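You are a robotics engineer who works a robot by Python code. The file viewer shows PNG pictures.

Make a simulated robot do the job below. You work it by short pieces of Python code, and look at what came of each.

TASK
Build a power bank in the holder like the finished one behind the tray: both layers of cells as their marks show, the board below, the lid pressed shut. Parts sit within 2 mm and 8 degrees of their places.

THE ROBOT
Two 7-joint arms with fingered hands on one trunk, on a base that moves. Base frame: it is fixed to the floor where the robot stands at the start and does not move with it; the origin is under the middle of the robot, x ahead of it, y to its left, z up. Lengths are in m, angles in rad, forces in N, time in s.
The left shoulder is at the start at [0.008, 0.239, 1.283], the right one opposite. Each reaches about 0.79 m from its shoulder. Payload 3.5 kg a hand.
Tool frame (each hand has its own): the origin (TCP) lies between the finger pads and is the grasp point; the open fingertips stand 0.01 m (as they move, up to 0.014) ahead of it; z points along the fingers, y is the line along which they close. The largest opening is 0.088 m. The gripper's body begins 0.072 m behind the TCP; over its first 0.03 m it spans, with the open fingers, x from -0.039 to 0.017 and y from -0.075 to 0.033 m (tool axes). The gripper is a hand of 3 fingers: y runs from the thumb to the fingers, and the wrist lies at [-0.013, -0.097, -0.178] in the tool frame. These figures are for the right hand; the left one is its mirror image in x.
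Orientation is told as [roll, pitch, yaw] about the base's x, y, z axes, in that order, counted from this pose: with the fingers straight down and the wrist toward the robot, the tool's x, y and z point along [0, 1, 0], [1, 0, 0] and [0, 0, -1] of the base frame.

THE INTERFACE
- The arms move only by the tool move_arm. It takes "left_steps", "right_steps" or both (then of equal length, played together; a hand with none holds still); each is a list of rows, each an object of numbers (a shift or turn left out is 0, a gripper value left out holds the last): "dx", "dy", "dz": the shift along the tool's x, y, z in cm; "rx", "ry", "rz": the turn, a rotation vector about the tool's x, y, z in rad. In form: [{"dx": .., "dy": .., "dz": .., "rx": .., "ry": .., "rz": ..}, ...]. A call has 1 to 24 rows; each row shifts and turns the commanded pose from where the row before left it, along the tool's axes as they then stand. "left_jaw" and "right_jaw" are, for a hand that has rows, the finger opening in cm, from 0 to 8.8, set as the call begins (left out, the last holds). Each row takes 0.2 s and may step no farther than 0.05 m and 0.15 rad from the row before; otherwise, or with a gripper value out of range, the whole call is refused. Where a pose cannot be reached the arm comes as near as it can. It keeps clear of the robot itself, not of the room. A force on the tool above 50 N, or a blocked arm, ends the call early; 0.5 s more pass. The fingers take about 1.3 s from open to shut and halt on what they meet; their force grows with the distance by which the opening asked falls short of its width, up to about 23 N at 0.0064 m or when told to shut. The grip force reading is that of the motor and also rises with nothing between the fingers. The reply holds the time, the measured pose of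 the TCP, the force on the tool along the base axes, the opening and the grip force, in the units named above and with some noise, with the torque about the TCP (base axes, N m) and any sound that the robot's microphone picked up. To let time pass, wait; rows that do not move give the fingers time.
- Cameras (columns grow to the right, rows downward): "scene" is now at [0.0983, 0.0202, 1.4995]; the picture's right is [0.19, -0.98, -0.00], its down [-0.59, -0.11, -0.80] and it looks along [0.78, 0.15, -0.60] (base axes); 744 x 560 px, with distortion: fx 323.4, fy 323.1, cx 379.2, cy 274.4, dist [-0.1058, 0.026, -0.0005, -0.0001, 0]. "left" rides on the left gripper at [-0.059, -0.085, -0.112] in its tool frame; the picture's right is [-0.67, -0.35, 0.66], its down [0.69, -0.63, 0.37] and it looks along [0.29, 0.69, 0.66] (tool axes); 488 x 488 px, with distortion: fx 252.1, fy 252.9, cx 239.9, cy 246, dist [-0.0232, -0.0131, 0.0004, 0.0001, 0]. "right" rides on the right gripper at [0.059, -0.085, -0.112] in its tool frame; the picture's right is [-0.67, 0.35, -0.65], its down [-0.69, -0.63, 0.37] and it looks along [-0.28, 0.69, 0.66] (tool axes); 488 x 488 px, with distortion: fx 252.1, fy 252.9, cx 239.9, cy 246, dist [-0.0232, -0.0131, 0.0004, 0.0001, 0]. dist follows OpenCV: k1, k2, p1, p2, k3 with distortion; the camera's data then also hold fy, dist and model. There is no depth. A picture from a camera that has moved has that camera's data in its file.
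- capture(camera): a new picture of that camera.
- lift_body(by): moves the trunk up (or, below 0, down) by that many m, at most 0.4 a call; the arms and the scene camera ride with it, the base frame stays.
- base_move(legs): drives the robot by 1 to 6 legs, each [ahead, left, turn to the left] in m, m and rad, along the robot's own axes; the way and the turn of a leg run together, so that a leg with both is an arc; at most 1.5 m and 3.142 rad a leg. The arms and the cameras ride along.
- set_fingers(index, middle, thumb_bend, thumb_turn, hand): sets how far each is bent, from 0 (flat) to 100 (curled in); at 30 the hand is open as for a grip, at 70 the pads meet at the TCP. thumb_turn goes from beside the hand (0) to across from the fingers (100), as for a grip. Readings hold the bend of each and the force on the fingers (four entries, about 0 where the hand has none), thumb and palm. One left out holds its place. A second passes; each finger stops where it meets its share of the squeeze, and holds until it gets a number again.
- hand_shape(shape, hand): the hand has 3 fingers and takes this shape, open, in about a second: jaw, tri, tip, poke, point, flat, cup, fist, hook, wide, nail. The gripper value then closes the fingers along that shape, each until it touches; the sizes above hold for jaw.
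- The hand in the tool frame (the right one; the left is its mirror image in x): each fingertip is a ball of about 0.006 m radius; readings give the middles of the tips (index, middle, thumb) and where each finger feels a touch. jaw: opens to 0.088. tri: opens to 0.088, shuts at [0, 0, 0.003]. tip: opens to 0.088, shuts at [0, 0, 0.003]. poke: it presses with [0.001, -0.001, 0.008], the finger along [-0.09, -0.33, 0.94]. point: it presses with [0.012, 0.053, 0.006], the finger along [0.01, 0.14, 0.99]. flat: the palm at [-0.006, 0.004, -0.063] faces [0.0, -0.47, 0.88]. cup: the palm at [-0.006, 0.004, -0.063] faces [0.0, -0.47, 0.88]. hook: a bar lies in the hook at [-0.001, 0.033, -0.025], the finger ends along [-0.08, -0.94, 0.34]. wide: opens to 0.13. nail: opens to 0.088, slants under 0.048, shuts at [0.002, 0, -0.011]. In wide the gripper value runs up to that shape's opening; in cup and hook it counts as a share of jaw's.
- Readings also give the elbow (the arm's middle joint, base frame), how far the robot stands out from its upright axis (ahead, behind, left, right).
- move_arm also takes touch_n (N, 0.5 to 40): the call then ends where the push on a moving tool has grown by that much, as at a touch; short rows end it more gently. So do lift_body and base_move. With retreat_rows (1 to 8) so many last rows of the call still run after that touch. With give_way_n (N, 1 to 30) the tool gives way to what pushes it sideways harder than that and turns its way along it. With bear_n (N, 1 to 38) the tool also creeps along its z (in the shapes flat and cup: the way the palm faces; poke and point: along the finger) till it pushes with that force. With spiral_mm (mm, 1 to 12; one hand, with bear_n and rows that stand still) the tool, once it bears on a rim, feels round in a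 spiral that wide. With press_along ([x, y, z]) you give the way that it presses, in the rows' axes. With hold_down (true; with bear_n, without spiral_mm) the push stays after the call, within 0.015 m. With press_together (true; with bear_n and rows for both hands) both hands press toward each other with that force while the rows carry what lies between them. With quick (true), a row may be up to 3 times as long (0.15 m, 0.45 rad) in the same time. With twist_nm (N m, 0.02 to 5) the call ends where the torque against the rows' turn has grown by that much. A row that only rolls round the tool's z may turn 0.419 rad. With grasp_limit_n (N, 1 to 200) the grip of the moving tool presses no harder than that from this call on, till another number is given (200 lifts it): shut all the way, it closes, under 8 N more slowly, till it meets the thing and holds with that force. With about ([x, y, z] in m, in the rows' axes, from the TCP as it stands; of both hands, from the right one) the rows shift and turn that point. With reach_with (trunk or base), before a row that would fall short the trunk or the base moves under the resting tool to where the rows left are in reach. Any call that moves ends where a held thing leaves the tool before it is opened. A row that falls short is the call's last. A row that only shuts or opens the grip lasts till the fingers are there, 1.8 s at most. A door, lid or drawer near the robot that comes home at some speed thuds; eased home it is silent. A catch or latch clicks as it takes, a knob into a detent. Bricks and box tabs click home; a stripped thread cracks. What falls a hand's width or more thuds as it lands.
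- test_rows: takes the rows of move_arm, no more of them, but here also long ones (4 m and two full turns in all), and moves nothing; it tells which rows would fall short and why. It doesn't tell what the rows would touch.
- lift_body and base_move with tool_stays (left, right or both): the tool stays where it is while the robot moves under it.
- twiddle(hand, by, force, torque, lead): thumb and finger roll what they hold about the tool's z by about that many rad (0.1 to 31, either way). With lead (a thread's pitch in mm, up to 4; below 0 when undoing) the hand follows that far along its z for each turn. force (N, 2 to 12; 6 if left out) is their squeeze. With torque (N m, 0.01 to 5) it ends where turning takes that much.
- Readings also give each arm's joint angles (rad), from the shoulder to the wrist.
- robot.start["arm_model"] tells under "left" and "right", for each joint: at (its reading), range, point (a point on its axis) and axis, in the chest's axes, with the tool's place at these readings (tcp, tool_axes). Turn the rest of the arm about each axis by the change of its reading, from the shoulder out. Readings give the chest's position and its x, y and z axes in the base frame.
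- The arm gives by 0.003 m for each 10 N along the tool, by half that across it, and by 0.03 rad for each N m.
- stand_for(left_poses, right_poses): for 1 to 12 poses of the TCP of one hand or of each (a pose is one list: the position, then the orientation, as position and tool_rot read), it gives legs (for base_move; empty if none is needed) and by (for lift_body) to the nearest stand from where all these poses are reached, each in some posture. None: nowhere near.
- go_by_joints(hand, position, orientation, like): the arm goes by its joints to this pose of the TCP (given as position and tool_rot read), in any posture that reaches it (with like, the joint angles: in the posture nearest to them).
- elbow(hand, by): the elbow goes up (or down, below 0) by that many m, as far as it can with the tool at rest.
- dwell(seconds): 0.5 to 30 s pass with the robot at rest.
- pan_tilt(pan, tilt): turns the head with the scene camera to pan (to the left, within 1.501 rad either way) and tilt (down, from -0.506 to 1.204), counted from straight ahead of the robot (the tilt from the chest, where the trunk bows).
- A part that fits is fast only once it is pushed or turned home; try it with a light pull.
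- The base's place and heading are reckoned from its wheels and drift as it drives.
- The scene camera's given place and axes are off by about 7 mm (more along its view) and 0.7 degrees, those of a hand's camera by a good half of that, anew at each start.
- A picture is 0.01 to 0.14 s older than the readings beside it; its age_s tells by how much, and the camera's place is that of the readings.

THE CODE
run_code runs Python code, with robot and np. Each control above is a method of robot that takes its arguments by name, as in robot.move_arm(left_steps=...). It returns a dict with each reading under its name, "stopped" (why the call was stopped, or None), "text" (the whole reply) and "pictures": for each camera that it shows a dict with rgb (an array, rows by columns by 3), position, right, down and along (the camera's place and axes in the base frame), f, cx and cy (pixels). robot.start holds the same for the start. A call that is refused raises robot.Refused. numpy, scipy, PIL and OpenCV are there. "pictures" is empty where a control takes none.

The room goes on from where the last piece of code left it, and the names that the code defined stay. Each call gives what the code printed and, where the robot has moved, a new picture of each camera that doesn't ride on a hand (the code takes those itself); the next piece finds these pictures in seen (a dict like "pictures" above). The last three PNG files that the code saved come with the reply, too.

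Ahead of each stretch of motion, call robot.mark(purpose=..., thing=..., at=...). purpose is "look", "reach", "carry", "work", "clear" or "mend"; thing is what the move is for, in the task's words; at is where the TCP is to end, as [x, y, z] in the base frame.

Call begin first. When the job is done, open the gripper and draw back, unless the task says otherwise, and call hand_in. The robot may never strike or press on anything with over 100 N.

Request:
begin()

```text
The code runs in /workdir/runs/start0.
time_s: 0.0
left_position: [0.2296, 0.6311, 0.9943]
left_tool_rot: [-0.002, 0.001, -0.001]
left_wrist_force: [-0.5, 0.1, -0.2]
left_moment: [-0.01, 0.02, -0.02]
left_gripper_width: 0.0878
left_grip_force: 0.1
left_shape: jaw
left_bend: [30.0, 30.0, 30.0, 97.0]
left_finger forces: [0.0, 0.0, 0.0, 0.0, 0.1, 0.0]
left_fingertips: [[-0.0058, 0.0486, 0.0013], [0.0082, 0.0502, 0.003], [0.0001, -0.0499, 0.0006]]
left_joint angles: [-0.569, 0.92, 0.775, 1.681, 1.796, -1.372, -0.15]
left_elbow: [-0.1077, 0.4828, 1.1436]
right_position: [0.4145, -0.1531, 1.0285]
right_tool_rot: [-0.001, 0.0, -0.002]
right_wrist_force: [-0.1, 0.2, 0.1]
right_moment: [0.01, 0.01, -0.04]
right_gripper_width: 0.0875
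right_grip_force: 0.1
right_shape: jaw
right_bend: [30.0, 30.0, 30.0, 97.0]
right_finger forces: [0.0, 0.0, 0.1, 0.2, 0.0, 0.0]
right_fingertips: [[0.0053, 0.0492, 0.0017], [-0.0086, 0.0505, 0.0036], [0.0001, -0.0502, 0.0013]]
right_joint angles: [0.297, -0.112, -0.113, 2.229, 0.675, -2.346, 0.958]
right_elbow: [0.1225, -0.1938, 0.9991]
trunk travel left (down, up): [-0.354, 0.1]
robot x, y, heading: [0.002, -0.0015, -0.003]
stands out: [0.479, 0.23, 0.698, 0.301]
chest position: [-0.0204, 0.0031, 1.2786]
chest axes: [[0.9996, 0.0, -0.0287], [0.0, 1.0, -0.0017], [0.0287, 0.0017, 0.9996]]
head pan, tilt: [0.188, 0.62]
at 0 s; pictures: scene
```

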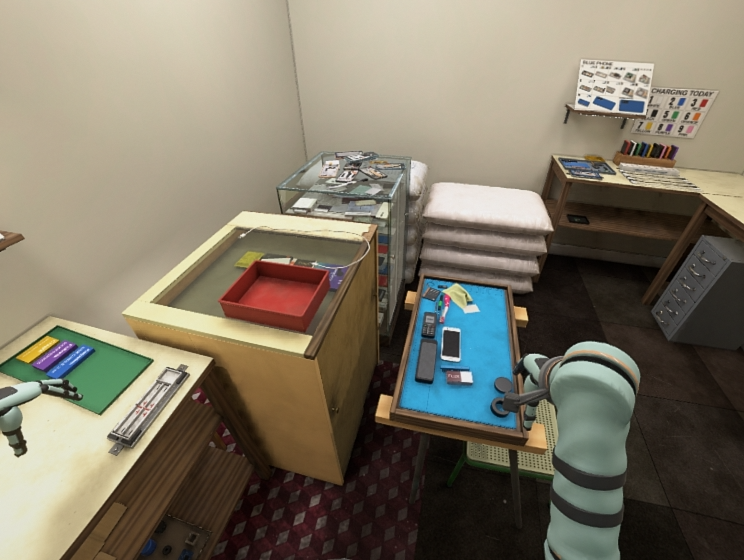

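```python
import json
print({k:(v if k not in('pictures','text') else None) for k,v in robot.start.items()})
from PIL import Image
for c in ['left','right']:
    r=robot.capture(camera=c)
    p=r['pictures'][c]
    Image.fromarray(p['rgb']).save(f'{c}.png')
    print({k:v for k,v in p.items() if k!='rgb'})
```

```text
{'stopped': None, 'text': None, 'time_s': 0.0, 'left_position': [0.2296, 0.6311, 0.9943], 'left_tool_rot': [-0.002, 0.001, -0.001], 'left_wrist_force': [-0.5, 0.1, -0.2], 'left_moment': [-0.01, 0.02, -0.02], 'left_gripper_width': 0.0878, 'left_grip_force': 0.1, 'left_shape': 'jaw', 'left_bend': [30.0, 30.0, 30.0, 97.0], 'left_finger forces': [0.0, 0.0, 0.0, 0.0, 0.1, 0.0], 'left_fingertips': [[-0.0058, 0.0486, 0.0013], [0.0082, 0.0502, 0.003], [0.0001, -0.0499, 0.0006]], 'left_joint angles': [-0.569, 0.92, 0.775, 1.681, 1.796, -1.372, -0.15], 'left_elbow': [-0.1077, 0.4828, 1.1436], 'right_position': [0.4145, -0.1531, 1.0285], 'right_tool_rot': [-0.001, 0.0, -0.002], 'right_wrist_force': [-0.1, 0.2, 0.1], 'right_moment': [0.01, 0.01, -0.04], 'right_gripper_width': 0.0875, 'right_grip_force': 0.1, 'right_shape': 'jaw', 'right_bend': [30.0, 30.0, 30.0, 97.0], 'right_finger forces': [0.0, 0.0, 0.1, 0.2, 0.0, 0.0], 'right_fingertips': [[0.0053, 0.0492, 0.0017], [-0.0086, 0.0505, 0.0036], [0.0001, -0.0502, 0.0013]], 'right_joint angles': [0.297, -0.112, -0.113, 2.229, 0.675, -2.346, 0.958], 'right_elbow': [0.1225, -0.1938, 0.9991], 'trunk travel left (down, up)': [-0.354, 0.1], 'robot x, y, heading': [0.002, -0.0015, -0.003], 'stands out': [0.479, 0.23, 0.698, 0.301], 'chest position': [-0.0204, 0.0031, 1.2786], 'chest axes': [[0.9996, 0.0, -0.0287], [0.0, 1.0, -0.0017], [0.0287, 0.0017, 0.9996]], 'head pan, tilt': [0.188, 0.62], 'pictures': None, 'arm_model':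 {'left': {'at': [-0.56898, 0.91944, 0.7758, 1.68023, 1.79612, -1.37235, -0.14975], 'range': [[-1.15192, 2.96706], [-0.40143, 2.56563], [-2.56563, 2.56563], [0.03491, 2.51327], [-2.86234, 2.86234], [-2.86234, 2.86234], [-3.00197, 3.00197]], 'point': [[0.0394, 0.1708, 0.0015], [0.0287, 0.2373, 0.0046], [-0.0109, 0.3058, -0.039], [-0.0797, 0.4817, -0.137], [-0.0107, 0.5483, -0.1338], [0.1571, 0.6398, -0.0986], [0.1915, 0.6399, -0.1416]], 'axis': [[0.0002, -0.9548, -0.2972], [0.8426, 0.1602, -0.5141], [0.4385, -0.7582, 0.4825], [0.3669, -0.3391, -0.8663], [-0.8634, -0.4708, -0.1814], [-0.2105, -0.8573, 0.4698], [-0.624, -0.002, 0.7814]], 'slides': [False, False, False, False, False, False, False], 'tcp': [0.259, 0.6275, -0.2736], 'tool_axes': [[-0.0007, 1.0, 0.002], [0.9996, 0.0007, 0.0281], [0.0281, 0.002, -0.9996]]}, 'right': {'at': [0.2974, -0.11135, -0.11397, 2.22809, 0.67474, -2.3459, 0.95784], 'range': [[-1.15192, 2.96706], [-0.40143, 2.56563], [-2.56563, 2.56563], [0.03491, 2.51327], [-2.86234, 2.86234], [-2.86234, 2.86234], [-3.00197, 3.00197]], 'point': [[0.0394, -0.1752, 0.0009], [0.0453, -0.2423, 0.0016], [0.0696, -0.2311, -0.0847], [0.1533, -0.1991, -0.2776], [0.2288, -0.1854, -0.22], [0.3409, -0.1697, -0.062], [0.3753, -0.1696, -0.105]], 'axis': [[-0.0001, -0.9558, 0.2939], [-0.956, -0.0862, -0.2805], [0.269, 0.1247, -0.955], [0.2252, -0.9722, -0.0635], [0.577, 0.0806, 0.8128], [0.8656, -0.4983, 0.0503], [0.6243, 0.0018, -0.7812]], 'slides': [False, False, False, False, False, False, False], 'tcp': [0.4428, -0.1566, -0.237], 'tool_axes': [[0.0001, 1.0, 0.0023], [0.9996, -0.0001, 0.0285], [0.0285, 0.0023, -0.9996]]}}}
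{'position': array([0.1437, 0.5731, 1.1068]), 'right': array([-0.3479, -0.6718, -0.6539]), 'down': array([-0.6302,  0.684 , -0.3674]), 'along': array([ 0.6941,  0.2843, -0.6614]), 'f': 252.1, 'cx': 239.9, 'cy': 246.0, 'fy': 252.9, 'dist': array([-0.0232, -0.0131,  0.0004,  0.0001,  0.    ]), 'model': 'radial', 'age_s': 0.022}
{'position': array([ 0.33  , -0.0928,  1.1413]), 'right': array([ 0.3477, -0.6696,  0.6564]), 'down': array([-0.6296, -0.6855, -0.3658]), 'along': array([ 0.6948, -0.2861, -0.6598]), 'f': 252.1, 'cx': 239.9, 'cy': 246.0, 'fy': 252.9, 'dist': array([-0.0232, -0.0131,  0.0004,  0.0001,  0.    ]), 'model': 'radial', 'age_s': 0.042}
at 0 s; pictures: left.png, right.png
```

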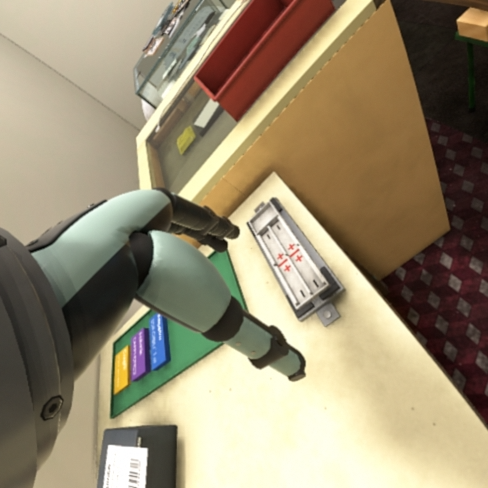

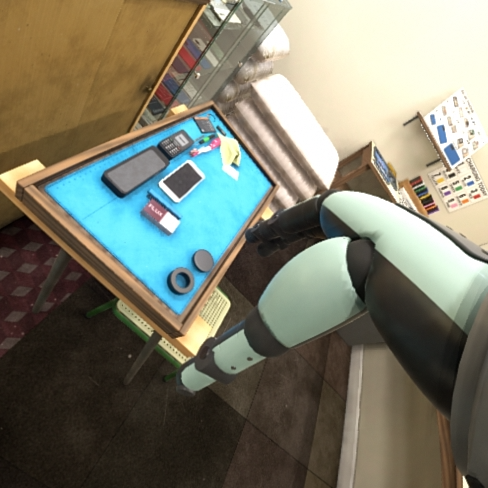

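```python
robot.mark(purpose="look", thing="holder, tray and finished power bank", at=[0.2296,0.6311,0.9943])
r=robot.pan_tilt(pan=1.35,tilt=0.75)
print(r['text'])
```

```text
time_s: 1.8
left_position: [0.2292, 0.631, 0.9945]
left_tool_rot: [-0.002, 0.001, -0.001]
left_wrist_force: [0.3, -0.9, 1.1]
left_moment: [0.01, 0.0, 0.02]
left_gripper_width: 0.0878
left_grip_force: 0.0
left_shape: jaw
left_bend: [30.0, 30.0, 30.0, 97.0]
left_finger forces: [0.0, 0.1, 0.1, 0.0, 0.1, 0.1]
left_fingertips: [[-0.0058, 0.0486, 0.0013], [0.0082, 0.0502, 0.003], [0.0001, -0.0499, 0.0006]]
left_joint angles: [-0.571, 0.92, 0.777, 1.681, 1.798, -1.374, -0.148]
left_elbow: [-0.104, 0.4834, 1.1432]
right_position: [0.4141, -0.1532, 1.0285]
right_tool_rot: [-0.001, 0.002, -0.002]
right_wrist_force: [0.0, 0.1, 0.0]
right_moment: [0.01, 0.01, 0.01]
right_gripper_width: 0.0875
right_grip_force: 0.1
right_shape: jaw
right_bend: [30.0, 30.0, 30.0, 97.0]
right_finger forces: [0.0, 0.0, 0.0, 0.1, 0.1, 0.0]
right_fingertips: [[0.0053, 0.0492, 0.0017], [-0.0086, 0.0505, 0.0036], [0.0001, -0.0502, 0.0013]]
right_joint angles: [0.297, -0.112, -0.115, 2.229, 0.674, -2.347, 0.958]
right_elbow: [0.1225, -0.1938, 0.9991]
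trunk travel left (down, up): [-0.354, 0.1]
robot x, y, heading: [0.002, -0.0015, -0.003]
stands out: [0.479, 0.23, 0.698, 0.301]
chest position: [-0.0204, 0.0031, 1.2786]
chest axes: [[0.9996, -0.0001, -0.0287], [0.0, 1.0, -0.0018], [0.0287, 0.0018, 0.9996]]
head pan, tilt: [1.349, 0.749]
at 2 s; pictures: scene
```

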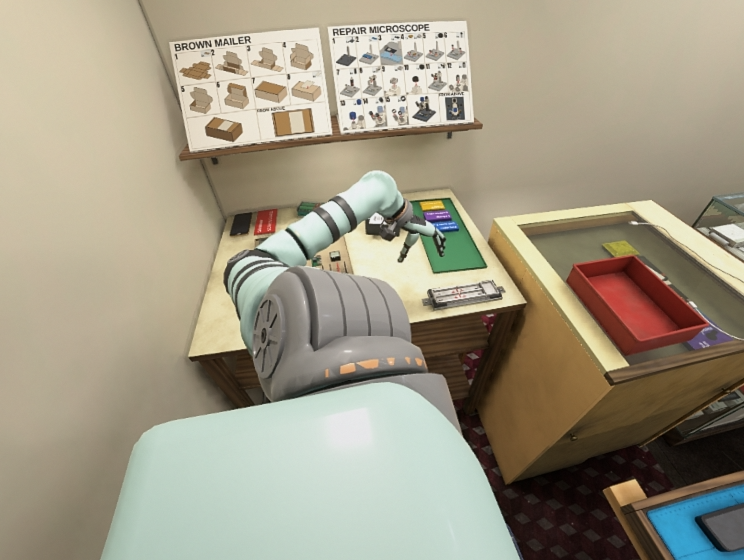

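```python
import cv2
from scipy.spatial.transform import Rotation as Rot
np.set_printoptions(precision=4,suppress=True,linewidth=160)
def K(p): return np.array([[p['f'],0,p['cx']],[0,p.get('fy',p['f']),p['cy']],[0,0,1.]])
def CR(p): return np.array([p['right'],p['down'],p['along']]).T
def ray(p,uv):
    n=cv2.undistortPointsIter(np.array([[uv]],float),K(p),np.array(p['dist'],float),None,None,(cv2.TERM_CRITERIA_COUNT|cv2.TERM_CRITERIA_EPS,100,1e-9))[0,0]
    d=CR(p)@np.array([n[0],n[1],1.]); return np.array(p['position']),d/np.linalg.norm(d)
def onz(p,uv,z):
    o,d=ray(p,uv); return o+d*(z-o[2])/d[2]
def proj(p,X):
    X=np.atleast_2d(np.array(X,float)); Xc=(X-np.array(p['position']))@CR(p)
    uv,_=cv2.projectPoints(Xc,np.zeros(3),np.zeros(3),K(p),np.array(p['dist'],float)); return uv[:,0]
def tri(obs):
    A=np.zeros((3,3));b=np.zeros(3)
    for p,uv in obs:
        o,d=ray(p,uv);M=np.eye(3)-np.outer(d,d);A+=M;b+=M@o
    X=np.linalg.solve(A,b)
    return X,[np.round(proj(p,X)[0]-uv,1) for p,uv in obs]
def crop(p,box,s,name):
    im=p['rgb'] if isinstance(p,dict) else p
    x0,y0,x1,y1=box
    c=cv2.resize(im[y0:y1,x0:x1],None,fx=s,fy=s,interpolation=cv2.INTER_CUBIC)
    Image.fromarray(c).save(name)
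S0=robot.start['pictures']['scene']; S1=seen['scene']
L0=robot.capture(camera='left')['pictures']['left']
print({k:v for k,v in S1.items() if k!='rgb'})
print(tri([(S0,(213,360)),(S1,(526,303)),(L0,(274,172))]))
crop(S1,(180,170,540,370),3,'a.png')
```

```text
{'position': array([0.0247, 0.0893, 1.4896]), 'right': array([ 0.9752, -0.2196, -0.0276]), 'down': array([-0.1706, -0.666 , -0.7262]), 'along': array([ 0.1411,  0.7129, -0.6869]), 'f': 323.4, 'cx': 379.2, 'cy': 274.4, 'fy': 323.1, 'dist': array([-0.1058,  0.026 , -0.0005, -0.0001,  0.    ]), 'model': 'radial', 'age_s': 0.022}
(array([0.5378, 0.5711, 0.8057]), [array([-2.1, -0.5]), array([0.7, 2.8]), array([-1.7, -0.2])])
at 2 s; pictures: a.png
```

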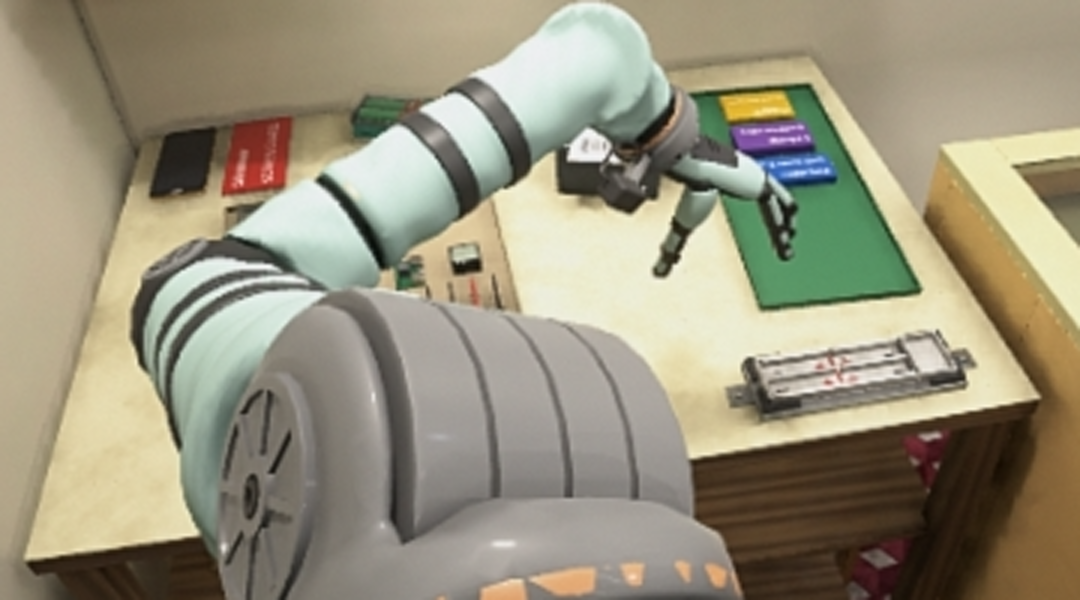

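```python
z=0.80
for n,uv in dict(fl=(189,357),fr=(526,303),br=(450,188),bl=(226,216),hold_l=(424,302),hold_r=(504,289),tray_r=(353,273),tray_br=(345,238),tray_bl=(255,238)).items(): print(n,onz(S1,uv,z))
for n,uv in dict(c1=(491,218),c2=(608,374)).items():
    print(n,[onz(S1,uv,zz) for zz in (0.85,0.95)])
print(tri([(S0,(122,314)),(S1,(492,218))]))
print(tri([(S0,(310,358)),(S1,(608,378))]))
print(tri([(S0,(376,417)),(S1,(604,491))]))
print(tri([(S0,(342,485)),(S1,(506,484))]))
for uv in [(376,417),(545,453),(405,295)]: print(onz(S0,uv,0.7),onz(S0,uv,0.75))
crop(L0,(200,150,400,350),4,'a.png')
```

```text
fl [-0.3771  0.6239  0.8   ]
fr [0.5458 0.5852 0.8   ]
br [0.5851 1.2624 0.8   ]
bl [-0.3616  1.2968  0.8   ]
hold_l [0.2646 0.662  0.8   ]
hold_r [0.5111 0.6516 0.8   ]
tray_r [0.0882 0.8316 0.8   ]
tray_br [0.09   1.0188 0.8   ]
tray_bl [-0.2314  1.1067  0.8   ]
c1 [array([0.6034, 0.9383, 0.85  ]), array([0.513 , 0.8056, 0.95  ])]
c2 [array([0.5785, 0.3117, 0.85  ]), array([0.4919, 0.2769, 0.95  ])]
(array([0.6365, 0.9791, 0.8106]), [array([-1.3, -1.6]), array([-0.2,  1.8])])
(array([0.6075, 0.314 , 0.8014]), [array([-1.4, -1.8]), array([-0.4,  2.6])])
(array([0.6279, 0.1347, 0.5029]), [array([0.2, 0.2]), array([ 0.1, -0.3])])
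(array([ 0.6265,  0.313 , -0.2009]), [array([-0.8, -1. ]), array([-0.3,  1.4])])
[0.5237 0.1125 0.7   ] [0.4971 0.1067 0.75  ]
[ 0.4967 -0.3135  0.7   ] [ 0.4718 -0.2926  0.75  ]
[1.0247 0.1    0.7   ] [0.9668 0.095  0.75  ]
at 2 s; pictures: a.png
```

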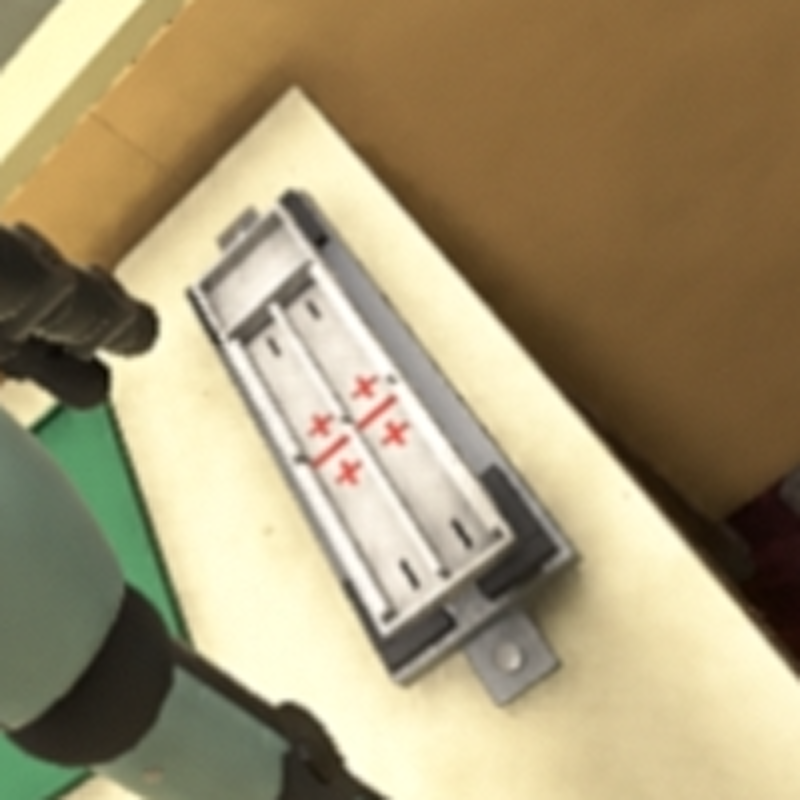

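```python
R0=np.array([[0,1,0],[1,0,0],[0,0,-1.]]).T
def RM(rpy): return Rot.from_euler('xyz',rpy).as_matrix()@R0
def RPY(R): return Rot.from_matrix(R@R0.T).as_euler('xyz')
last=r
def pose(h,r=None):
    r=r or last
    return np.array(r[h+'_position']),RM(r[h+'_tool_rot'])
def to_rows(p0,Ra,poses):
    rows=[];p=p0;R=Ra
    for q,Q in poses:
        d=R.T@(q-p)*100; w=Rot.from_matrix(R.T@Q).as_rotvec()
        rows.append(dict(dx=float(d[0]),dy=float(d[1]),dz=float(d[2]),rx=float(w[0]),ry=float(w[1]),rz=float(w[2])))
        p,R=q,Q
    return rows
def slerp(Ra,Rb,s): return Ra@Rot.from_rotvec(s*Rot.from_matrix(Ra.T@Rb).as_rotvec()).as_matrix()
AM=robot.start['arm_model']
def fk(h,q):
    m=AM[h];T=np.eye(4);pts=[]
    for i in range(7):
        a=np.array(m['axis'][i]);a=a/np.linalg.norm(a);pt=np.array(m['point'][i])
        pts.append((T@np.r_[pt,1])[:3])
        Rr=Rot.from_rotvec(a*(q[i]-m['at'][i])).as_matrix();A=np.eye(4);A[:3,:3]=Rr;A[:3,3]=pt-Rr@pt;T=T@A
    return (T@np.r_[m['tcp'],1])[:3],T[:3,:3]@np.array(m['tool_axes']).T,np.array(pts)
print(fk('left',r['right_joint angles']) if 'right_joint angles' in r else r.keys())
p,R=pose('left',robot.start)
t=robot.test_rows(left_steps=to_rows(p,R,[(np.array([0.36,0.27,1.03]),RM([0,0,0]))]))
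print(t['text'])
```

```text
(array([ 0.4426,  0.1529, -0.2364]), array([[ 0.0003,  0.9996,  0.0285],
       [ 1.    , -0.0003,  0.0021],
       [ 0.0021,  0.0285, -0.9996]]), array([[ 0.0394,  0.1708,  0.0015],
       [ 0.0453,  0.238 ,  0.0025],
       [ 0.0695,  0.227 , -0.0838],
       [ 0.1532,  0.1955, -0.277 ],
       [ 0.2286,  0.1816, -0.2193],
       [ 0.3406,  0.1653, -0.0614],
       [ 0.375 ,  0.1654, -0.1044]]))
every row is in reach
left fingertips at the last pose, as now bent (base frame): [[0.41, 0.264, 1.03], [0.411, 0.278, 1.029], [0.311, 0.269, 1.031]]
at 2 s; pictures: scene
```

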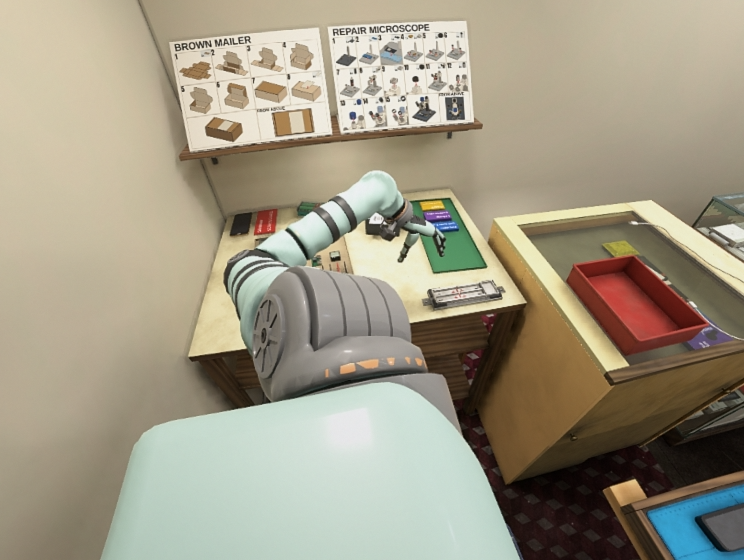

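```python
def ease(s): return 3*s**2-2*s**3
def line(p0,Ra,p1,Rb,v=0.035,w=0.11,n=None):
    d=np.linalg.norm(p1-p0);a=np.linalg.norm(Rot.from_matrix(Ra.T@Rb).as_rotvec())
    n=n or max(1,int(np.ceil(1.25*max(d/v,a/w))))
    f=lambda s:0.5*s+0.5*ease(s)
    return [(p0+(p1-p0)*f(i/n),slerp(Ra,Rb,f(i/n))) for i in range(1,n+1)]
def brief(r,h):
    print('t',r['time_s'],'stop:',r['stopped'],h,r[h+'_position'],r[h+'_tool_rot'],'F',r[h+'_wrist_force'],'M',r[h+'_moment'],'w',r[h+'_gripper_width'],'g',r[h+'_grip_force'],'elb',r[h+'_elbow'])
    for l in r['text'].split('\n'):
        if any(k in l.lower() for k in('sound','heard','click','thud','short','mean','touch')): print('   ',l)
p,R=pose('left')
robot.mark(purpose="reach", thing="bench with the tray and the holder", at=[0.38,0.25,1.04])
last=robot.move_arm(left_steps=to_rows(p,R,line(p,R,np.array([0.38,0.25,1.04]),RM([0,0,0]),v=0.045)))
print(last['text']); print(last['pictures'].keys())
```

```text
time_s: 4.6
left_position: [0.3833, 0.2519, 1.0405]
left_tool_rot: [0.0, 0.001, 0.001]
left_wrist_force: [-0.3, 0.1, 0.3]
left_moment: [0.0, 0.0, 0.0]
left_gripper_width: 0.0879
left_grip_force: 0.0
left_shape: jaw
left_bend: [30.0, 30.0, 30.0, 97.0]
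left_finger forces: [0.0, 0.0, 0.0, 0.0, 0.0, 0.0]
left_fingertips: [[-0.0058, 0.0486, 0.0013], [0.0082, 0.0502, 0.003], [0.0001, -0.0499, 0.0006]]
left_joint angles: [0.312, 0.956, -0.321, 2.398, 1.26, -1.958, 1.531]
left_elbow: [0.1187, 0.4735, 1.1176]
right_position: [0.4148, -0.1539, 1.0287]
right_tool_rot: [-0.001, 0.002, -0.002]
right_wrist_force: [0.1, 0.3, 0.1]
right_moment: [0.01, -0.01, 0.03]
right_gripper_width: 0.0876
right_grip_force: 0.0
right_shape: jaw
right_bend: [30.0, 30.0, 30.0, 97.0]
right_finger forces: [0.0, 0.0, 0.1, 0.1, 0.1, 0.1]
right_fingertips: [[0.0053, 0.0492, 0.0017], [-0.0086, 0.0505, 0.0036], [0.0001, -0.0502, 0.0013]]
right_joint angles: [0.297, -0.113, -0.117, 2.231, 0.672, -2.349, 0.96]
right_elbow: [0.1225, -0.1938, 0.9991]
left joints allow a turn about the tool's z of: [5.411, -0.524]
trunk travel left (down, up): [-0.354, 0.1]
robot x, y, heading: [0.002, -0.0015, -0.003]
stands out: [0.48, 0.23, 0.551, 0.303]
chest position: [-0.0194, 0.0016, 1.2796]
chest axes: [[0.9996, 0.0, -0.03], [0.0, 1.0, -0.0007], [0.03, 0.0007, 0.9996]]
head pan, tilt: [1.349, 0.749]
dict_keys([])
at 5 s; pictures: scene
```

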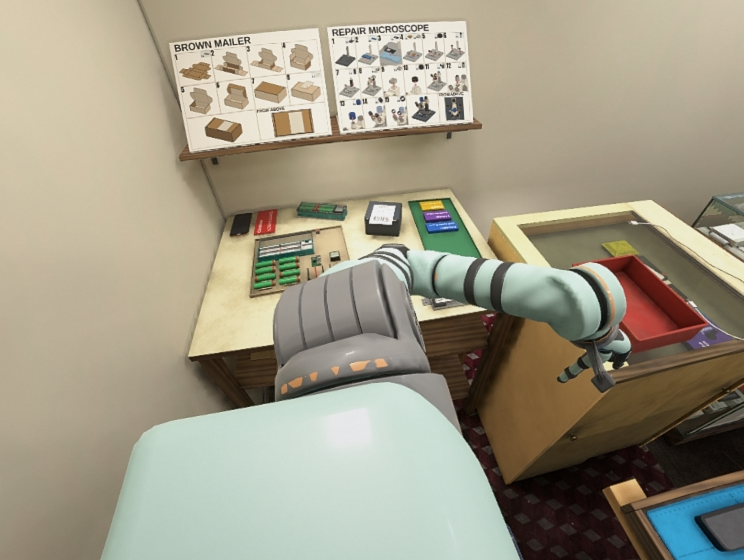

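```python
S2=seen['scene']
crop(S2,(220,190,380,310),6,'a.png')
for n,uv in dict(tfl=(250,297),tbl=(254,238),tbr=(342,226),cell_fl=(265,285),cell_bl=(264,262),cell_br=(288,260),cell_fr=(288,282),board=(316,261),x=(335,256),mid=(285,247),fin=(322,211)).items(): print(n,onz(S2,uv,0.815))
for uv in [(140,3),(180,105),(222,210)]:
    o,d=ray(S2,uv); print(o+d*(1.32-o[1])/d[1])
```

```text
tfl [-0.2229  0.7894  0.815 ]
tbl [-0.2292  1.0868  0.815 ]
tbr [0.0892 1.0742 0.815 ]
cell_fl [-0.1803  0.8296  0.815 ]
cell_bl [-0.1874  0.9405  0.815 ]
cell_br [-0.1089  0.9301  0.815 ]
cell_fr [-0.1106  0.8253  0.815 ]
board [-0.0193  0.9013  0.815 ]
x [0.0437 0.9105 0.815 ]
mid [-0.1182  1.0029  0.815 ]
fin [0.0268 1.1973 0.815 ]
[-0.3816  1.32    1.5022]
[-0.3797  1.32    1.2287]
[-0.3749  1.32    0.8184]
at 5 s; pictures: a.png
```

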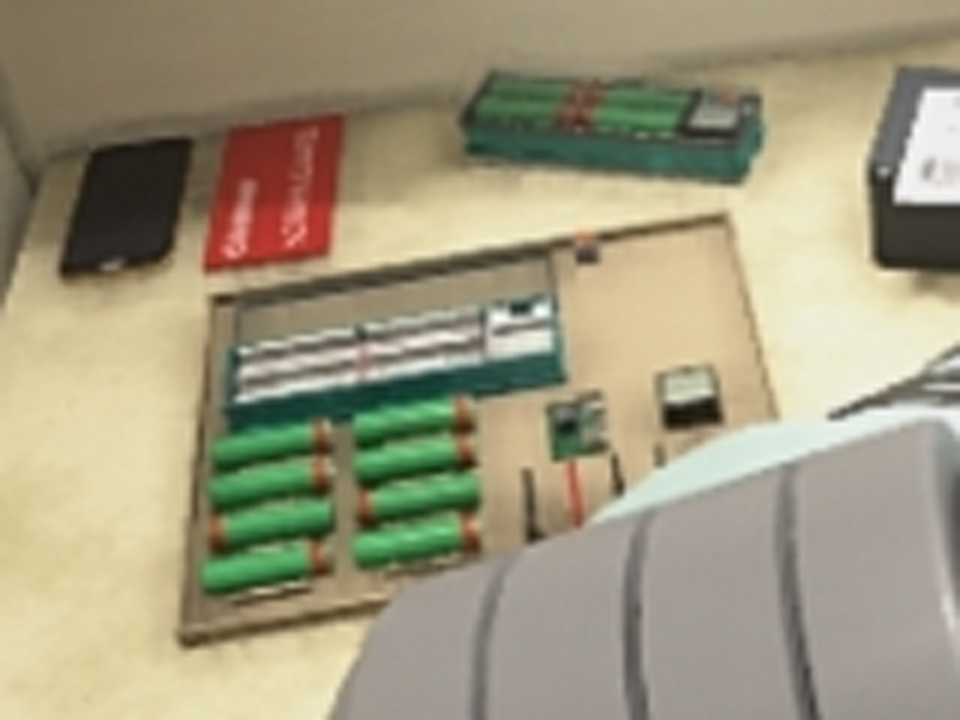

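```python
Y=np.pi/2
def P(x,y,z,yaw=Y): return [x,y,z,0,0,yaw]
sets={'cells':[P(-0.185,0.94,0.82),P(-0.18,0.83,0.82),P(0.32,0.66,0.83),P(0.42,0.655,0.83)],
'all':[P(-0.185,0.94,0.82),P(-0.18,0.83,0.82),P(0.32,0.66,0.83),P(0.48,0.655,0.83),P(-0.12,1.05,0.82),P(0.02,1.06,0.82)],
'flip':[P(-0.185,0.94,0.82),P(-0.18,0.83,0.82,-Y),P(-0.11,0.83,0.82,-Y),P(0.32,0.66,0.83),P(0.48,0.655,0.83),P(-0.12,1.05,0.82)]}
for k,v in sets.items():
    for h in('left','right'):
        try:
            t=robot.stand_for(**{h+'_poses':v}); print(k,h,t['text'] if t else None)
        except Exception as e: print(k,h,e)
```

```text
cells left legs: [[-0.075, 0.225, 0.0]]
by: -0.1
cells right legs: [[-0.15, 0.375, 0.0], [0.0, 0.0, 1.571]]
by: -0.2
all left legs: [[0.0, 0.3, 0.0]]
by: -0.2
all right legs: [[-0.15, 0.375, 0.0], [0.0, 0.0, 1.571]]
by: -0.3
flip left legs: [[0.0, 0.3, 0.0]]
by: -0.2
flip right legs: [[-0.15, 0.375, 0.0], [0.0, 0.0, 1.571]]
by: -0.3
at 5 s; pictures: scene
```

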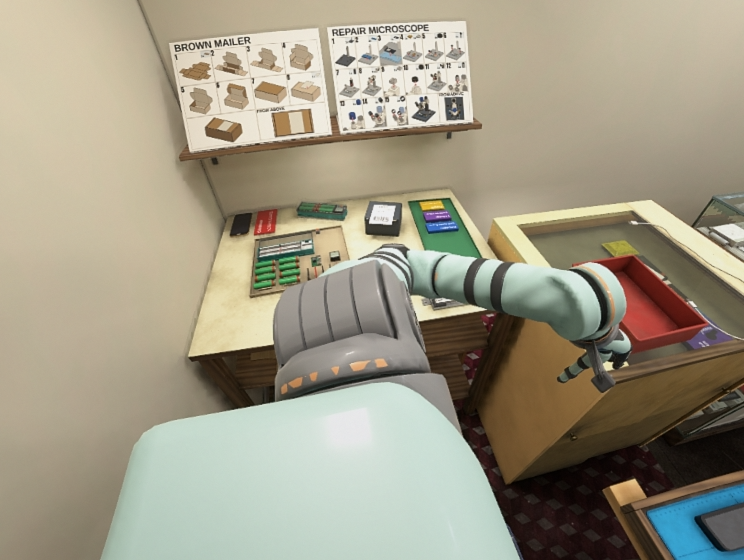

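```python
from scipy.optimize import least_squares
LO=np.array(AM['left']['range'])[:,0];HI=np.array(AM['left']['range'])[:,1]
def ik(h,p,R,q0,wq=0.01,qref=None):
    qref=q0 if qref is None else qref
    def f(q):
        a,B,_=fk(h,q); return np.r_[(a-p)*10,Rot.from_matrix(B.T@R).as_rotvec()*2,wq*(q-qref)]
    s=least_squares(f,np.clip(q0,LO+0.06,HI-0.06),bounds=(LO+0.05,HI-0.05),max_nfev=60)
    a,B,pts=fk(h,s.x); return s.x,np.linalg.norm(a-p),np.linalg.norm(Rot.from_matrix(B.T@R).as_rotvec()),pts
def chest(x,y,th,by):
    Rz=Rot.from_euler('z',th).as_matrix(); return np.array([x,y,1.279+by])+Rz@np.array([-0.02,0,0]),Rz@Rot.from_euler('y',0.03).as_matrix()
qL=np.array(last['left_joint angles'])
T=dict(cbl=P(-0.185,0.94,0.82),cfl=P(-0.18,0.83,0.82),hl=P(0.33,0.66,0.83),hr=P(0.48,0.655,0.83),hup=P(0.40,0.655,0.95),lid=P(-0.12,1.05,0.82),btn=P(0.02,1.06,0.82),cflip=P(-0.18,0.86,0.82,-Y),hflip=P(0.42,0.66,0.83,-Y))
for st in [(0.2,0.3,1.5,-0.15),(0.18,0.27,1.1,-0.15),(0.12,0.26,0.8,-0.15),(0.12,0.26,0.8,-0.05)]:
    c,C=chest(*st);print(st)
    for k,v in T.items():
        q,e,ea,pts=ik('left',C.T@(np.array(v[:3])-c),C.T@RM(v[3:]),qL)
        print('  ',k,q.round(2),round(e,3),round(ea,2),'elbow',(c+C@pts[3]).round(2))
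```

```text
(0.2, 0.3, 1.5, -0.15)
   cbl [ 0.72  0.8  -0.33  1.04  1.14 -1.18  0.45] 0.0 0.0 elbow [-0.21  0.56  0.99]
   cfl [ 0.32  0.96 -0.2   1.65  1.14 -1.32  0.75] 0.0 0.0 elbow [-0.27  0.46  0.97]
   hl [ 0.64 -0.14 -0.94  1.7   0.71 -2.39  2.03] 0.0 0.0 elbow [0.06 0.51 0.89]
   hr [ 1.62 -0.35 -1.57  0.95  1.43 -1.66  2.35] 0.003 0.02 elbow [0.19 0.56 1.09]
   hup [ 1.2  -0.22 -0.92  1.52  1.49 -2.79  2.64] 0.0 0.0 elbow [0.12 0.58 1.01]
   lid [ 1.21  0.51 -0.69  0.19  1.29 -0.76  0.1 ] 0.022 0.08 elbow [-0.08  0.64  1.07]
   btn [ 1.26  0.25 -0.15  0.19  0.53 -0.8   0.38] 0.024 0.08 elbow [-0.01  0.65  1.07]
   cflip [ 1.25  0.6  -1.17  0.2   2.35 -2.41 -2.36] 0.022 0.11 elbow [-0.1   0.64  1.08]
   hflip [ 1.57 -0.35 -1.49  0.3   2.81 -1.96 -1.54] 0.019 0.1 elbow [0.18 0.56 1.08]
(0.18, 0.27, 1.1, -0.15)
   cbl [ 0.1   1.09  0.11  1.33  1.22 -1.17  0.61] 0.0 0.0 elbow [-0.24  0.56  1.  ]
   cfl [-0.29  0.92  0.43  1.83  1.15 -1.36  0.76] 0.0 0.0 elbow [-0.27  0.46  0.96]
   hl [ 0.47 -0.01 -0.65  1.88  0.67 -2.58  2.1 ] 0.0 0.0 elbow [0.07 0.51 0.87]
   hr [ 0.95 -0.19 -0.77  1.18  0.71 -2.25  2.23] 0.0 0.0 elbow [0.18 0.55 0.96]
   hup [ 1.49  0.38 -1.24  1.74  1.86 -2.46  2.95] 0.0 0.0 elbow [0.13 0.68 1.12]
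   lid [ 0.74  0.96 -0.26  0.65  1.18 -1.02  0.36] 0.0 0.0 elbow [-0.13  0.67  1.03]
   btn [ 0.9   0.79 -0.44  0.69  0.99 -1.08  0.71] 0.0 0.0 elbow [-0.06  0.69  1.03]
   cflip [ 0.85  1.02 -0.57  0.43  2.43 -2.81 -1.96] 0.0 0.0 elbow [-0.12  0.68  1.06]
   hflip [ 1.17 -0.16 -0.12  0.58  1.82 -2.59 -0.98] 0.0 0.0 elbow [0.2  0.59 1.02]
(0.12, 0.26, 0.8, -0.15)
   cbl [-0.35  0.94  0.6   1.57  1.15 -1.29  0.72] 0.0 0.0 elbow [-0.27  0.56  0.97]
   cfl [-0.59  0.67  0.75  2.02  1.11 -1.44  0.83] 0.0 0.0 elbow [-0.28  0.46  0.95]
   hl [ 0.41 -0.01 -0.43  1.9   0.6  -2.65  2.16] 0.0 0.0 elbow [0.08 0.52 0.86]
   hr [ 0.93 -0.04 -0.62  1.18  0.74 -2.34  2.35] 0.0 0.0 elbow [0.19 0.57 0.95]
   hup [ 0.76 -0.35 -0.14  1.72  0.41 -2.81  2.  ] 0.0 0.0 elbow [0.19 0.48 0.93]
   lid [ 0.15  1.18  0.06  1.05  1.2  -1.08  0.69] 0.0 0.0 elbow [-0.2   0.67  1.02]
   btn [ 0.48  1.07 -0.23  1.06  1.03 -1.21  1.01] 0.0 0.0 elbow [-0.12  0.71  1.01]
   cflip [ 0.13  1.29 -0.09  0.96  2.75 -2.81 -1.62] 0.0 0.0 elbow [-0.21  0.68  1.05]
   hflip [ 1.04  0.05 -0.06  0.78  1.95 -2.66 -0.77] 0.0 0.0 elbow [0.18 0.61 0.99]
(0.12, 0.26, 0.8, -0.05)
   cbl [-0.36  1.07  0.17  1.34  1.03 -0.78  0.78] 0.0 0.0 elbow [-0.27  0.58  1.1 ]
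   cfl [-0.74  1.02  0.25  1.79  0.74 -0.79  1.17] 0.0 0.0 elbow [-0.32  0.51  1.12]
   hl [ 0.41  0.22 -0.69  1.7   0.58 -2.27  2.28] 0.0 0.0 elbow [0.03 0.57 0.96]
   hr [ 0.91 -0.04 -0.81  0.91  0.6  -1.91  2.28] 0.0 0.0 elbow [0.18 0.56 1.05]
   hup [ 0.63 -0.09 -0.43  1.64  0.62 -2.64  2.23] 0.0 0.0 elbow [0.14 0.53 0.99]
   lid [ 0.28  1.05 -0.17  0.74  1.17 -0.76  0.49] 0.0 0.0 elbow [-0.16  0.68  1.09]
   btn [ 0.54  0.93 -0.4   0.74  0.93 -0.86  0.88] 0.0 0.0 elbow [-0.09  0.71  1.09]
   cflip [ 0.34  0.89  0.44  0.59  1.8  -2.8  -1.98] 0.0 0.0 elbow [-0.13  0.68  1.07]
   hflip [ 1.18  0.06 -0.59  0.2   1.92 -1.93 -1.55] 0.003 0.01 elbow [0.21 0.61 1.12]
at 5 s; pictures: none, as the robot has not moved
```

```python
crop(S0,(150,400,450,560),4,'a.png')
for z in (0.1,0.2,0.3,0.4): print(onz(S0,(345,557),z))
print(onz(S0,(268,478),0.0),onz(S0,(342,485),0.0),onz(S1,(462,412),0),onz(S1,(506,484),0))
```

```text
[0.303  0.1842 0.1   ]
[0.2883 0.1725 0.2   ]
[0.2737 0.1608 0.3   ]
[0.2591 0.149  0.4   ]
[0.5207 0.5949 0.    ] [0.5607 0.2738 0.    ] [0.5001 0.6248 0.    ] [0.5585 0.291  0.    ]
at 5 s; pictures: a.png
```

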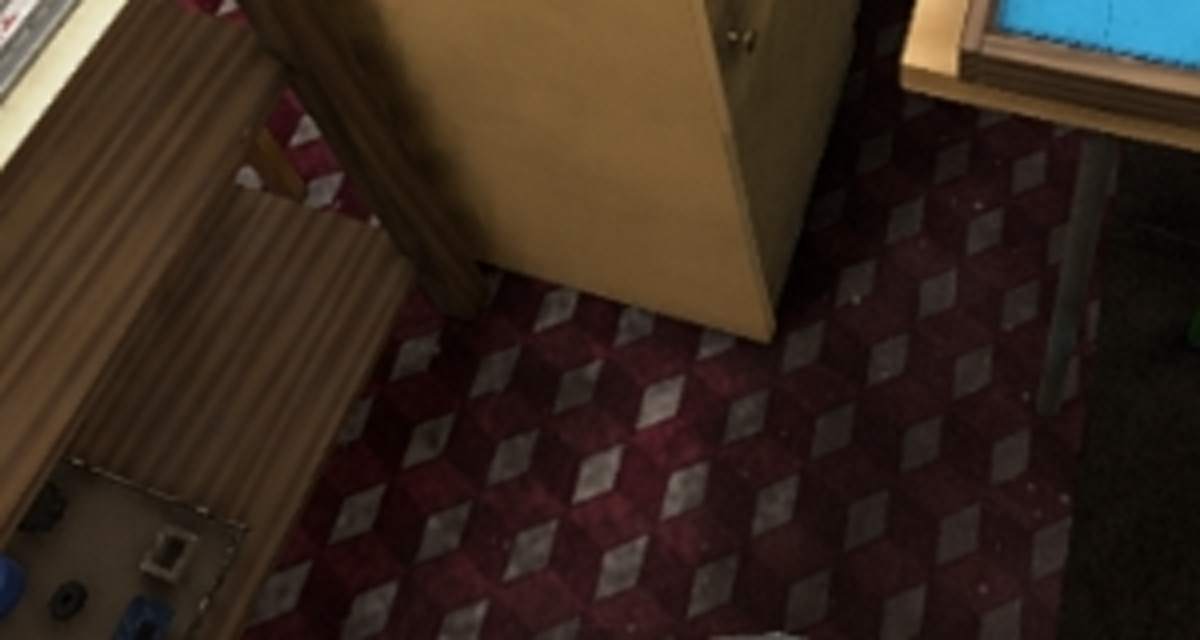

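```python
robot.mark(purpose="look", thing="floor in front of the bench", at=[0.383,0.252,1.04])
last=robot.pan_tilt(pan=0.35,tilt=1.2)
```

```text
at 6 s; pictures: scene
```

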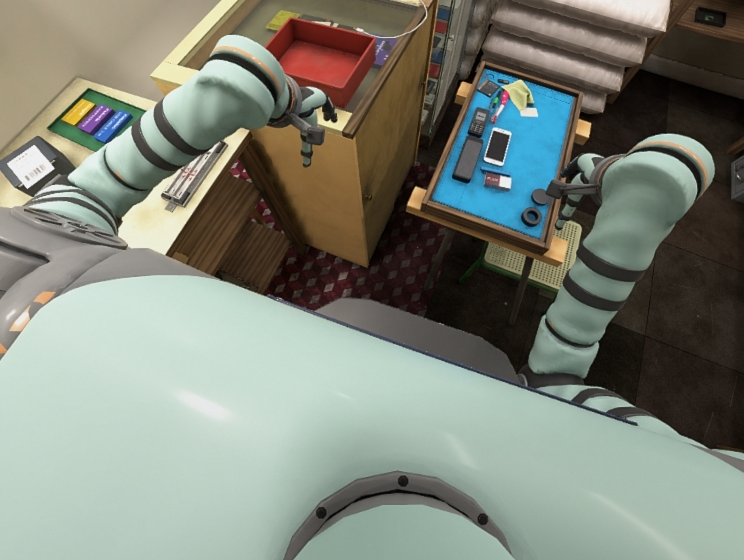

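```python
S3=seen['scene']
for z in (0.15,0.3,0.45):
    print(z,[onz(S3,uv,z)[:2] for uv in [(316,311),(334,299),(352,297),(372,300),(480,338),(505,352),(515,372)]])
print('cab',onz(S3,(368,266),0),onz(S3,(303,255),0), onz(S3,(168,256),0.8),onz(S3,(250,131),0.8))
print(tri([(S3,(352,297)),(S0,(345,558))]))
print(tri([(S3,(368,266)),(S0,(342,485))]),tri([(S3,(345,135)),(S0,(310,358)),(S1,(608,378))]))
```

```text
0.15 [array([0.2537, 0.3843]), array([0.3272, 0.3337]), array([0.3612, 0.2659]), array([0.3777, 0.1826]), array([ 0.3765, -0.2841]), array([ 0.3555, -0.3952]), array([ 0.2921, -0.4524])]
0.3 [array([0.2316, 0.3426]), array([0.2966, 0.2978]), array([0.3267, 0.2378]), array([0.3413, 0.1641]), array([ 0.3402, -0.249 ]), array([ 0.3216, -0.3473]), array([ 0.2655, -0.3979])]
0.45 [array([0.2094, 0.3009]), array([0.266 , 0.2619]), array([0.2922, 0.2097]), array([0.3049, 0.1456]), array([ 0.304 , -0.2138]), array([ 0.2878, -0.2993]), array([ 0.239 , -0.3434])]
cab [0.5664 0.2787 0.    ] [0.5119 0.6007 0.    ] [0.1545 0.5825 0.8   ] [0.5443 0.5742 0.8   ]
(array([0.1438, 0.073 , 1.1291]), [array([11.3, -3.8]), array([-12.6,   7.8])])
(array([0.5107, 0.2484, 0.1612]), [array([0.4, 0.1]), array([-0.5,  0. ])]) (array([0.5826, 0.3043, 0.8332]), [array([1.7, 0.6]), array([-3. , -1.5]), array([0.1, 2.1])])
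at 6 s; pictures: none, as the robot has not moved
```

```python
th=0.86; d=np.array([0.148,0.237])
V=np.array([[np.sin(th)/th,-(1-np.cos(th))/th],[(1-np.cos(th))/th,np.sin(th)/th]])
a,l=np.linalg.solve(V,d);print(a,l)
robot.mark(purpose="reach", thing="bench with the tray and the holder", at=[0.21,0.69,1.04])
last=robot.base_move(legs=[[float(a),float(l),th]])
print(last['text'])
last=robot.pan_tilt(pan=0.8,tilt=0.85)
```

```text
0.24067380876814384 0.15856961268952768
time_s: 8.7
left_position: [0.2259, 0.6932, 1.0395]
left_tool_rot: [-0.003, 0.0, 0.821]
left_wrist_force: [-0.8, -0.9, -0.6]
left_moment: [0.03, -0.04, -0.01]
left_gripper_width: 0.0879
left_grip_force: 0.3
left_shape: jaw
left_bend: [30.0, 30.0, 30.0, 97.0]
left_finger forces: [0.0, 0.1, 0.0, 0.0, 0.0, 0.0]
left_fingertips: [[-0.0058, 0.0486, 0.0013], [0.0082, 0.0502, 0.003], [0.0001, -0.0499, 0.0006]]
left_joint angles: [0.312, 0.956, -0.323, 2.407, 1.257, -1.962, 1.538]
left_elbow: [-0.1178, 0.6524, 1.1147]
right_position: [0.5436, 0.4422, 1.0285]
right_tool_rot: [-0.002, 0.004, 0.818]
right_wrist_force: [-0.9, -0.6, -1.0]
right_moment: [-0.01, 0.02, 0.02]
right_gripper_width: 0.0876
right_grip_force: 0.1
right_shape: jaw
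right_bend: [30.0, 30.0, 30.0, 97.0]
right_finger forces: [0.0, 0.0, 0.1, 0.1, 0.0, 0.0]
right_fingertips: [[0.0053, 0.0492, 0.0017], [-0.0086, 0.0505, 0.0036], [0.0001, -0.0502, 0.0013]]
right_joint angles: [0.293, -0.115, -0.115, 2.236, 0.674, -2.353, 0.958]
right_elbow: [0.3755, 0.198, 0.9964]
trunk travel left (down, up): [-0.354, 0.101]
robot x, y, heading: [0.1517, 0.2434, 0.819]
stands out: [0.481, 0.242, 0.553, 0.3]
chest position: [0.134, 0.2315, 1.2808]
chest axes: [[0.6824, 0.7302, -0.0322], [-0.7307, 0.6827, -0.0031], [0.0197, 0.0256, 0.9995]]
head pan, tilt: [0.351, 1.199]
at 10 s; pictures: scene
```

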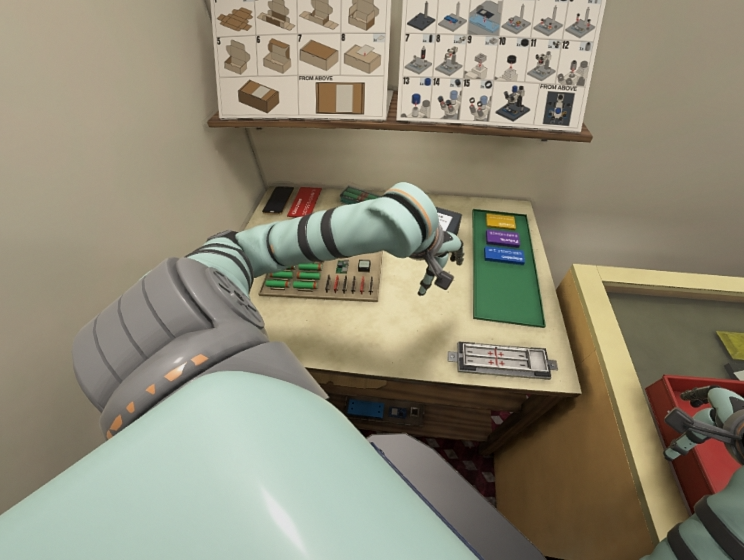

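```python
S4=seen['scene']
crop(S4,(250,240,400,310),7,'a.png')
crop(S4,(440,330,570,390),8,'b.png')
L1=robot.capture(camera='left')['pictures']['left']
crop(L1,(0,0,488,488),2,'c.png')
print({k:v for k,v in S4.items() if k!='rgb'})
```

```text
{'position': array([0.1487, 0.3301, 1.4796]), 'right': array([ 0.9987,  0.0464, -0.0207]), 'down': array([ 0.0222, -0.766 , -0.6424]), 'along': array([-0.0457,  0.6411, -0.7661]), 'f': 323.4, 'cx': 379.2, 'cy': 274.4, 'fy': 323.1, 'dist': array([-0.1058,  0.026 , -0.0005, -0.0001,  0.    ]), 'model': 'radial', 'age_s': 0.026}
at 10 s; pictures: a.png, b.png, c.png
```

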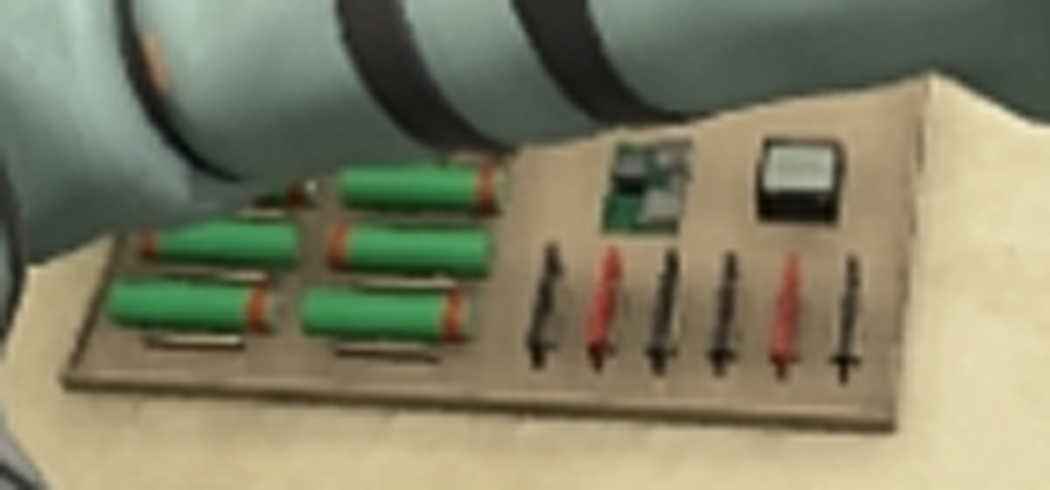

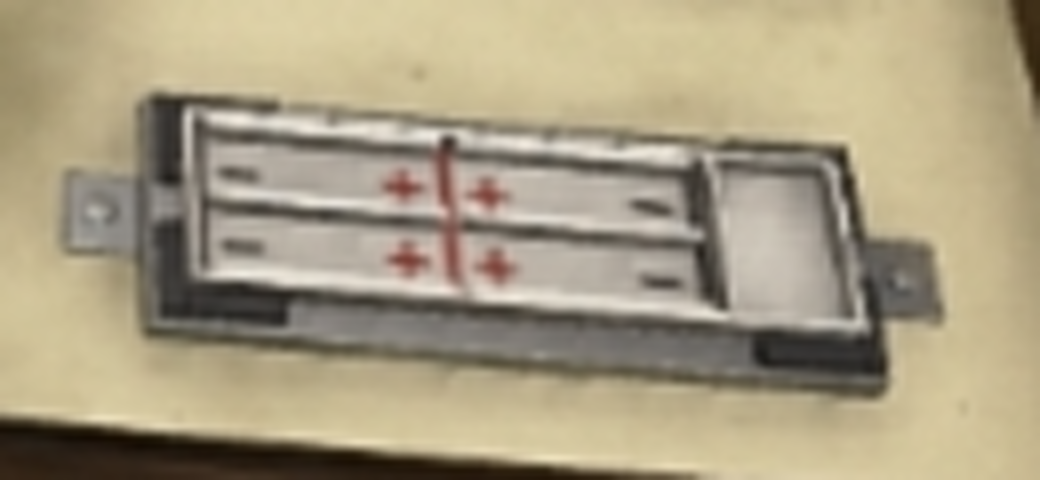

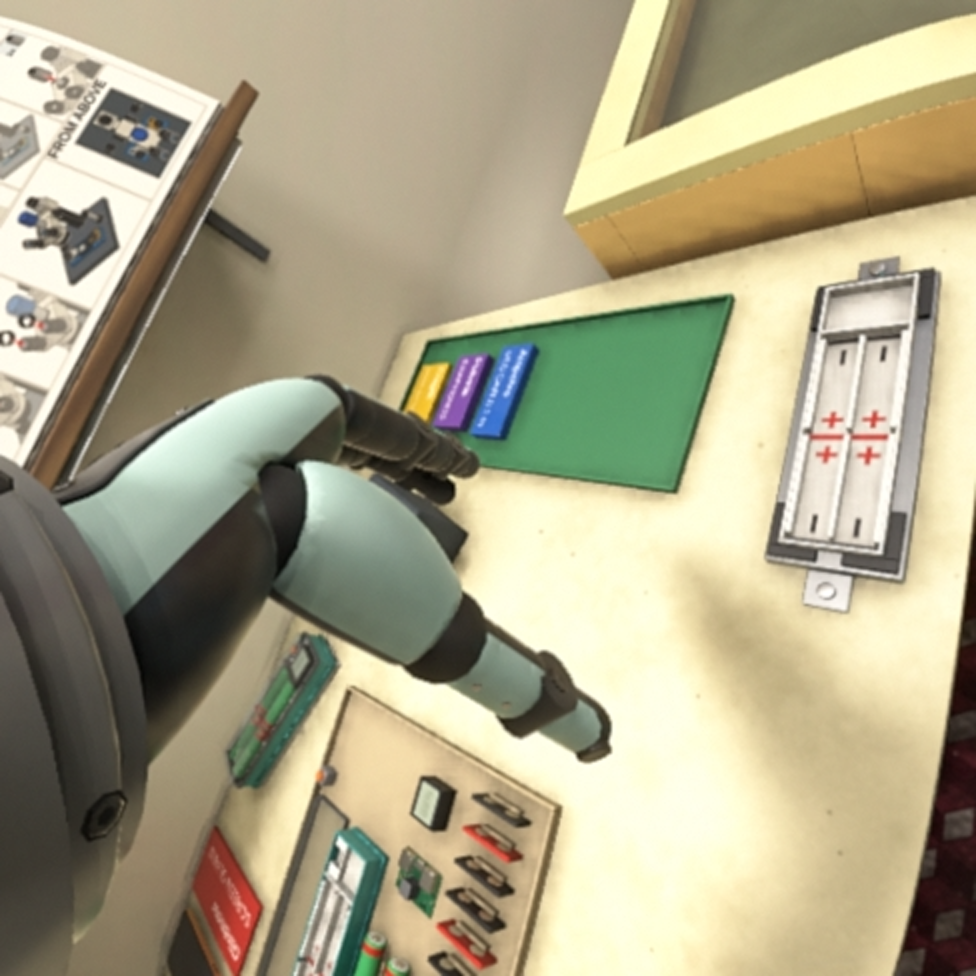

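```python
crop(L1,(100,300,300,488),5,'a.png')
crop(L1,(370,120,488,320),5,'b.png')
print('shelf',tri([(S4,(591,138)),(S2,(482,126)),(L1,(128,48))]))
print('shelf l',tri([(S4,(208,124)),(S2,(180,157))]))
print('corner',tri([(S4,(581,392)),(S2,(526,303))]), 'trayfr',tri([(S4,(378,299)),(L1,(280,402))]))
print('screw',tri([(S4,(452.3,356.5)),(L1,(413,295.5))]),tri([(S4,(552.5,365.2)),(L1,(439,134))]))
```

```text
shelf (array([0.584 , 1.0335, 1.1346]), [array([-4. ,  1.7]), array([6., 2.]), array([-9.2,  2.4])])
shelf l (array([-0.4146,  1.2381,  1.0812]), [array([-1.1, -1.6]), array([1. , 1.3])])
corner (array([0.5481, 0.5781, 0.8077]), [array([-3.4, -0.6]), array([ 2.4, -0.4])]) trayfr (array([0.1123, 0.8021, 0.8089]), [array([1. , 2.5]), array([-4.7,  0.7])])
screw (array([0.2805, 0.6469, 0.8273]), [array([ 0.1, -0. ]), array([-0. ,  0.3])]) (array([0.4981, 0.6292, 0.825 ]), [array([-0.5,  0.5]), array([-0.9, -0.8])])
at 10 s; pictures: a.png, b.png
```

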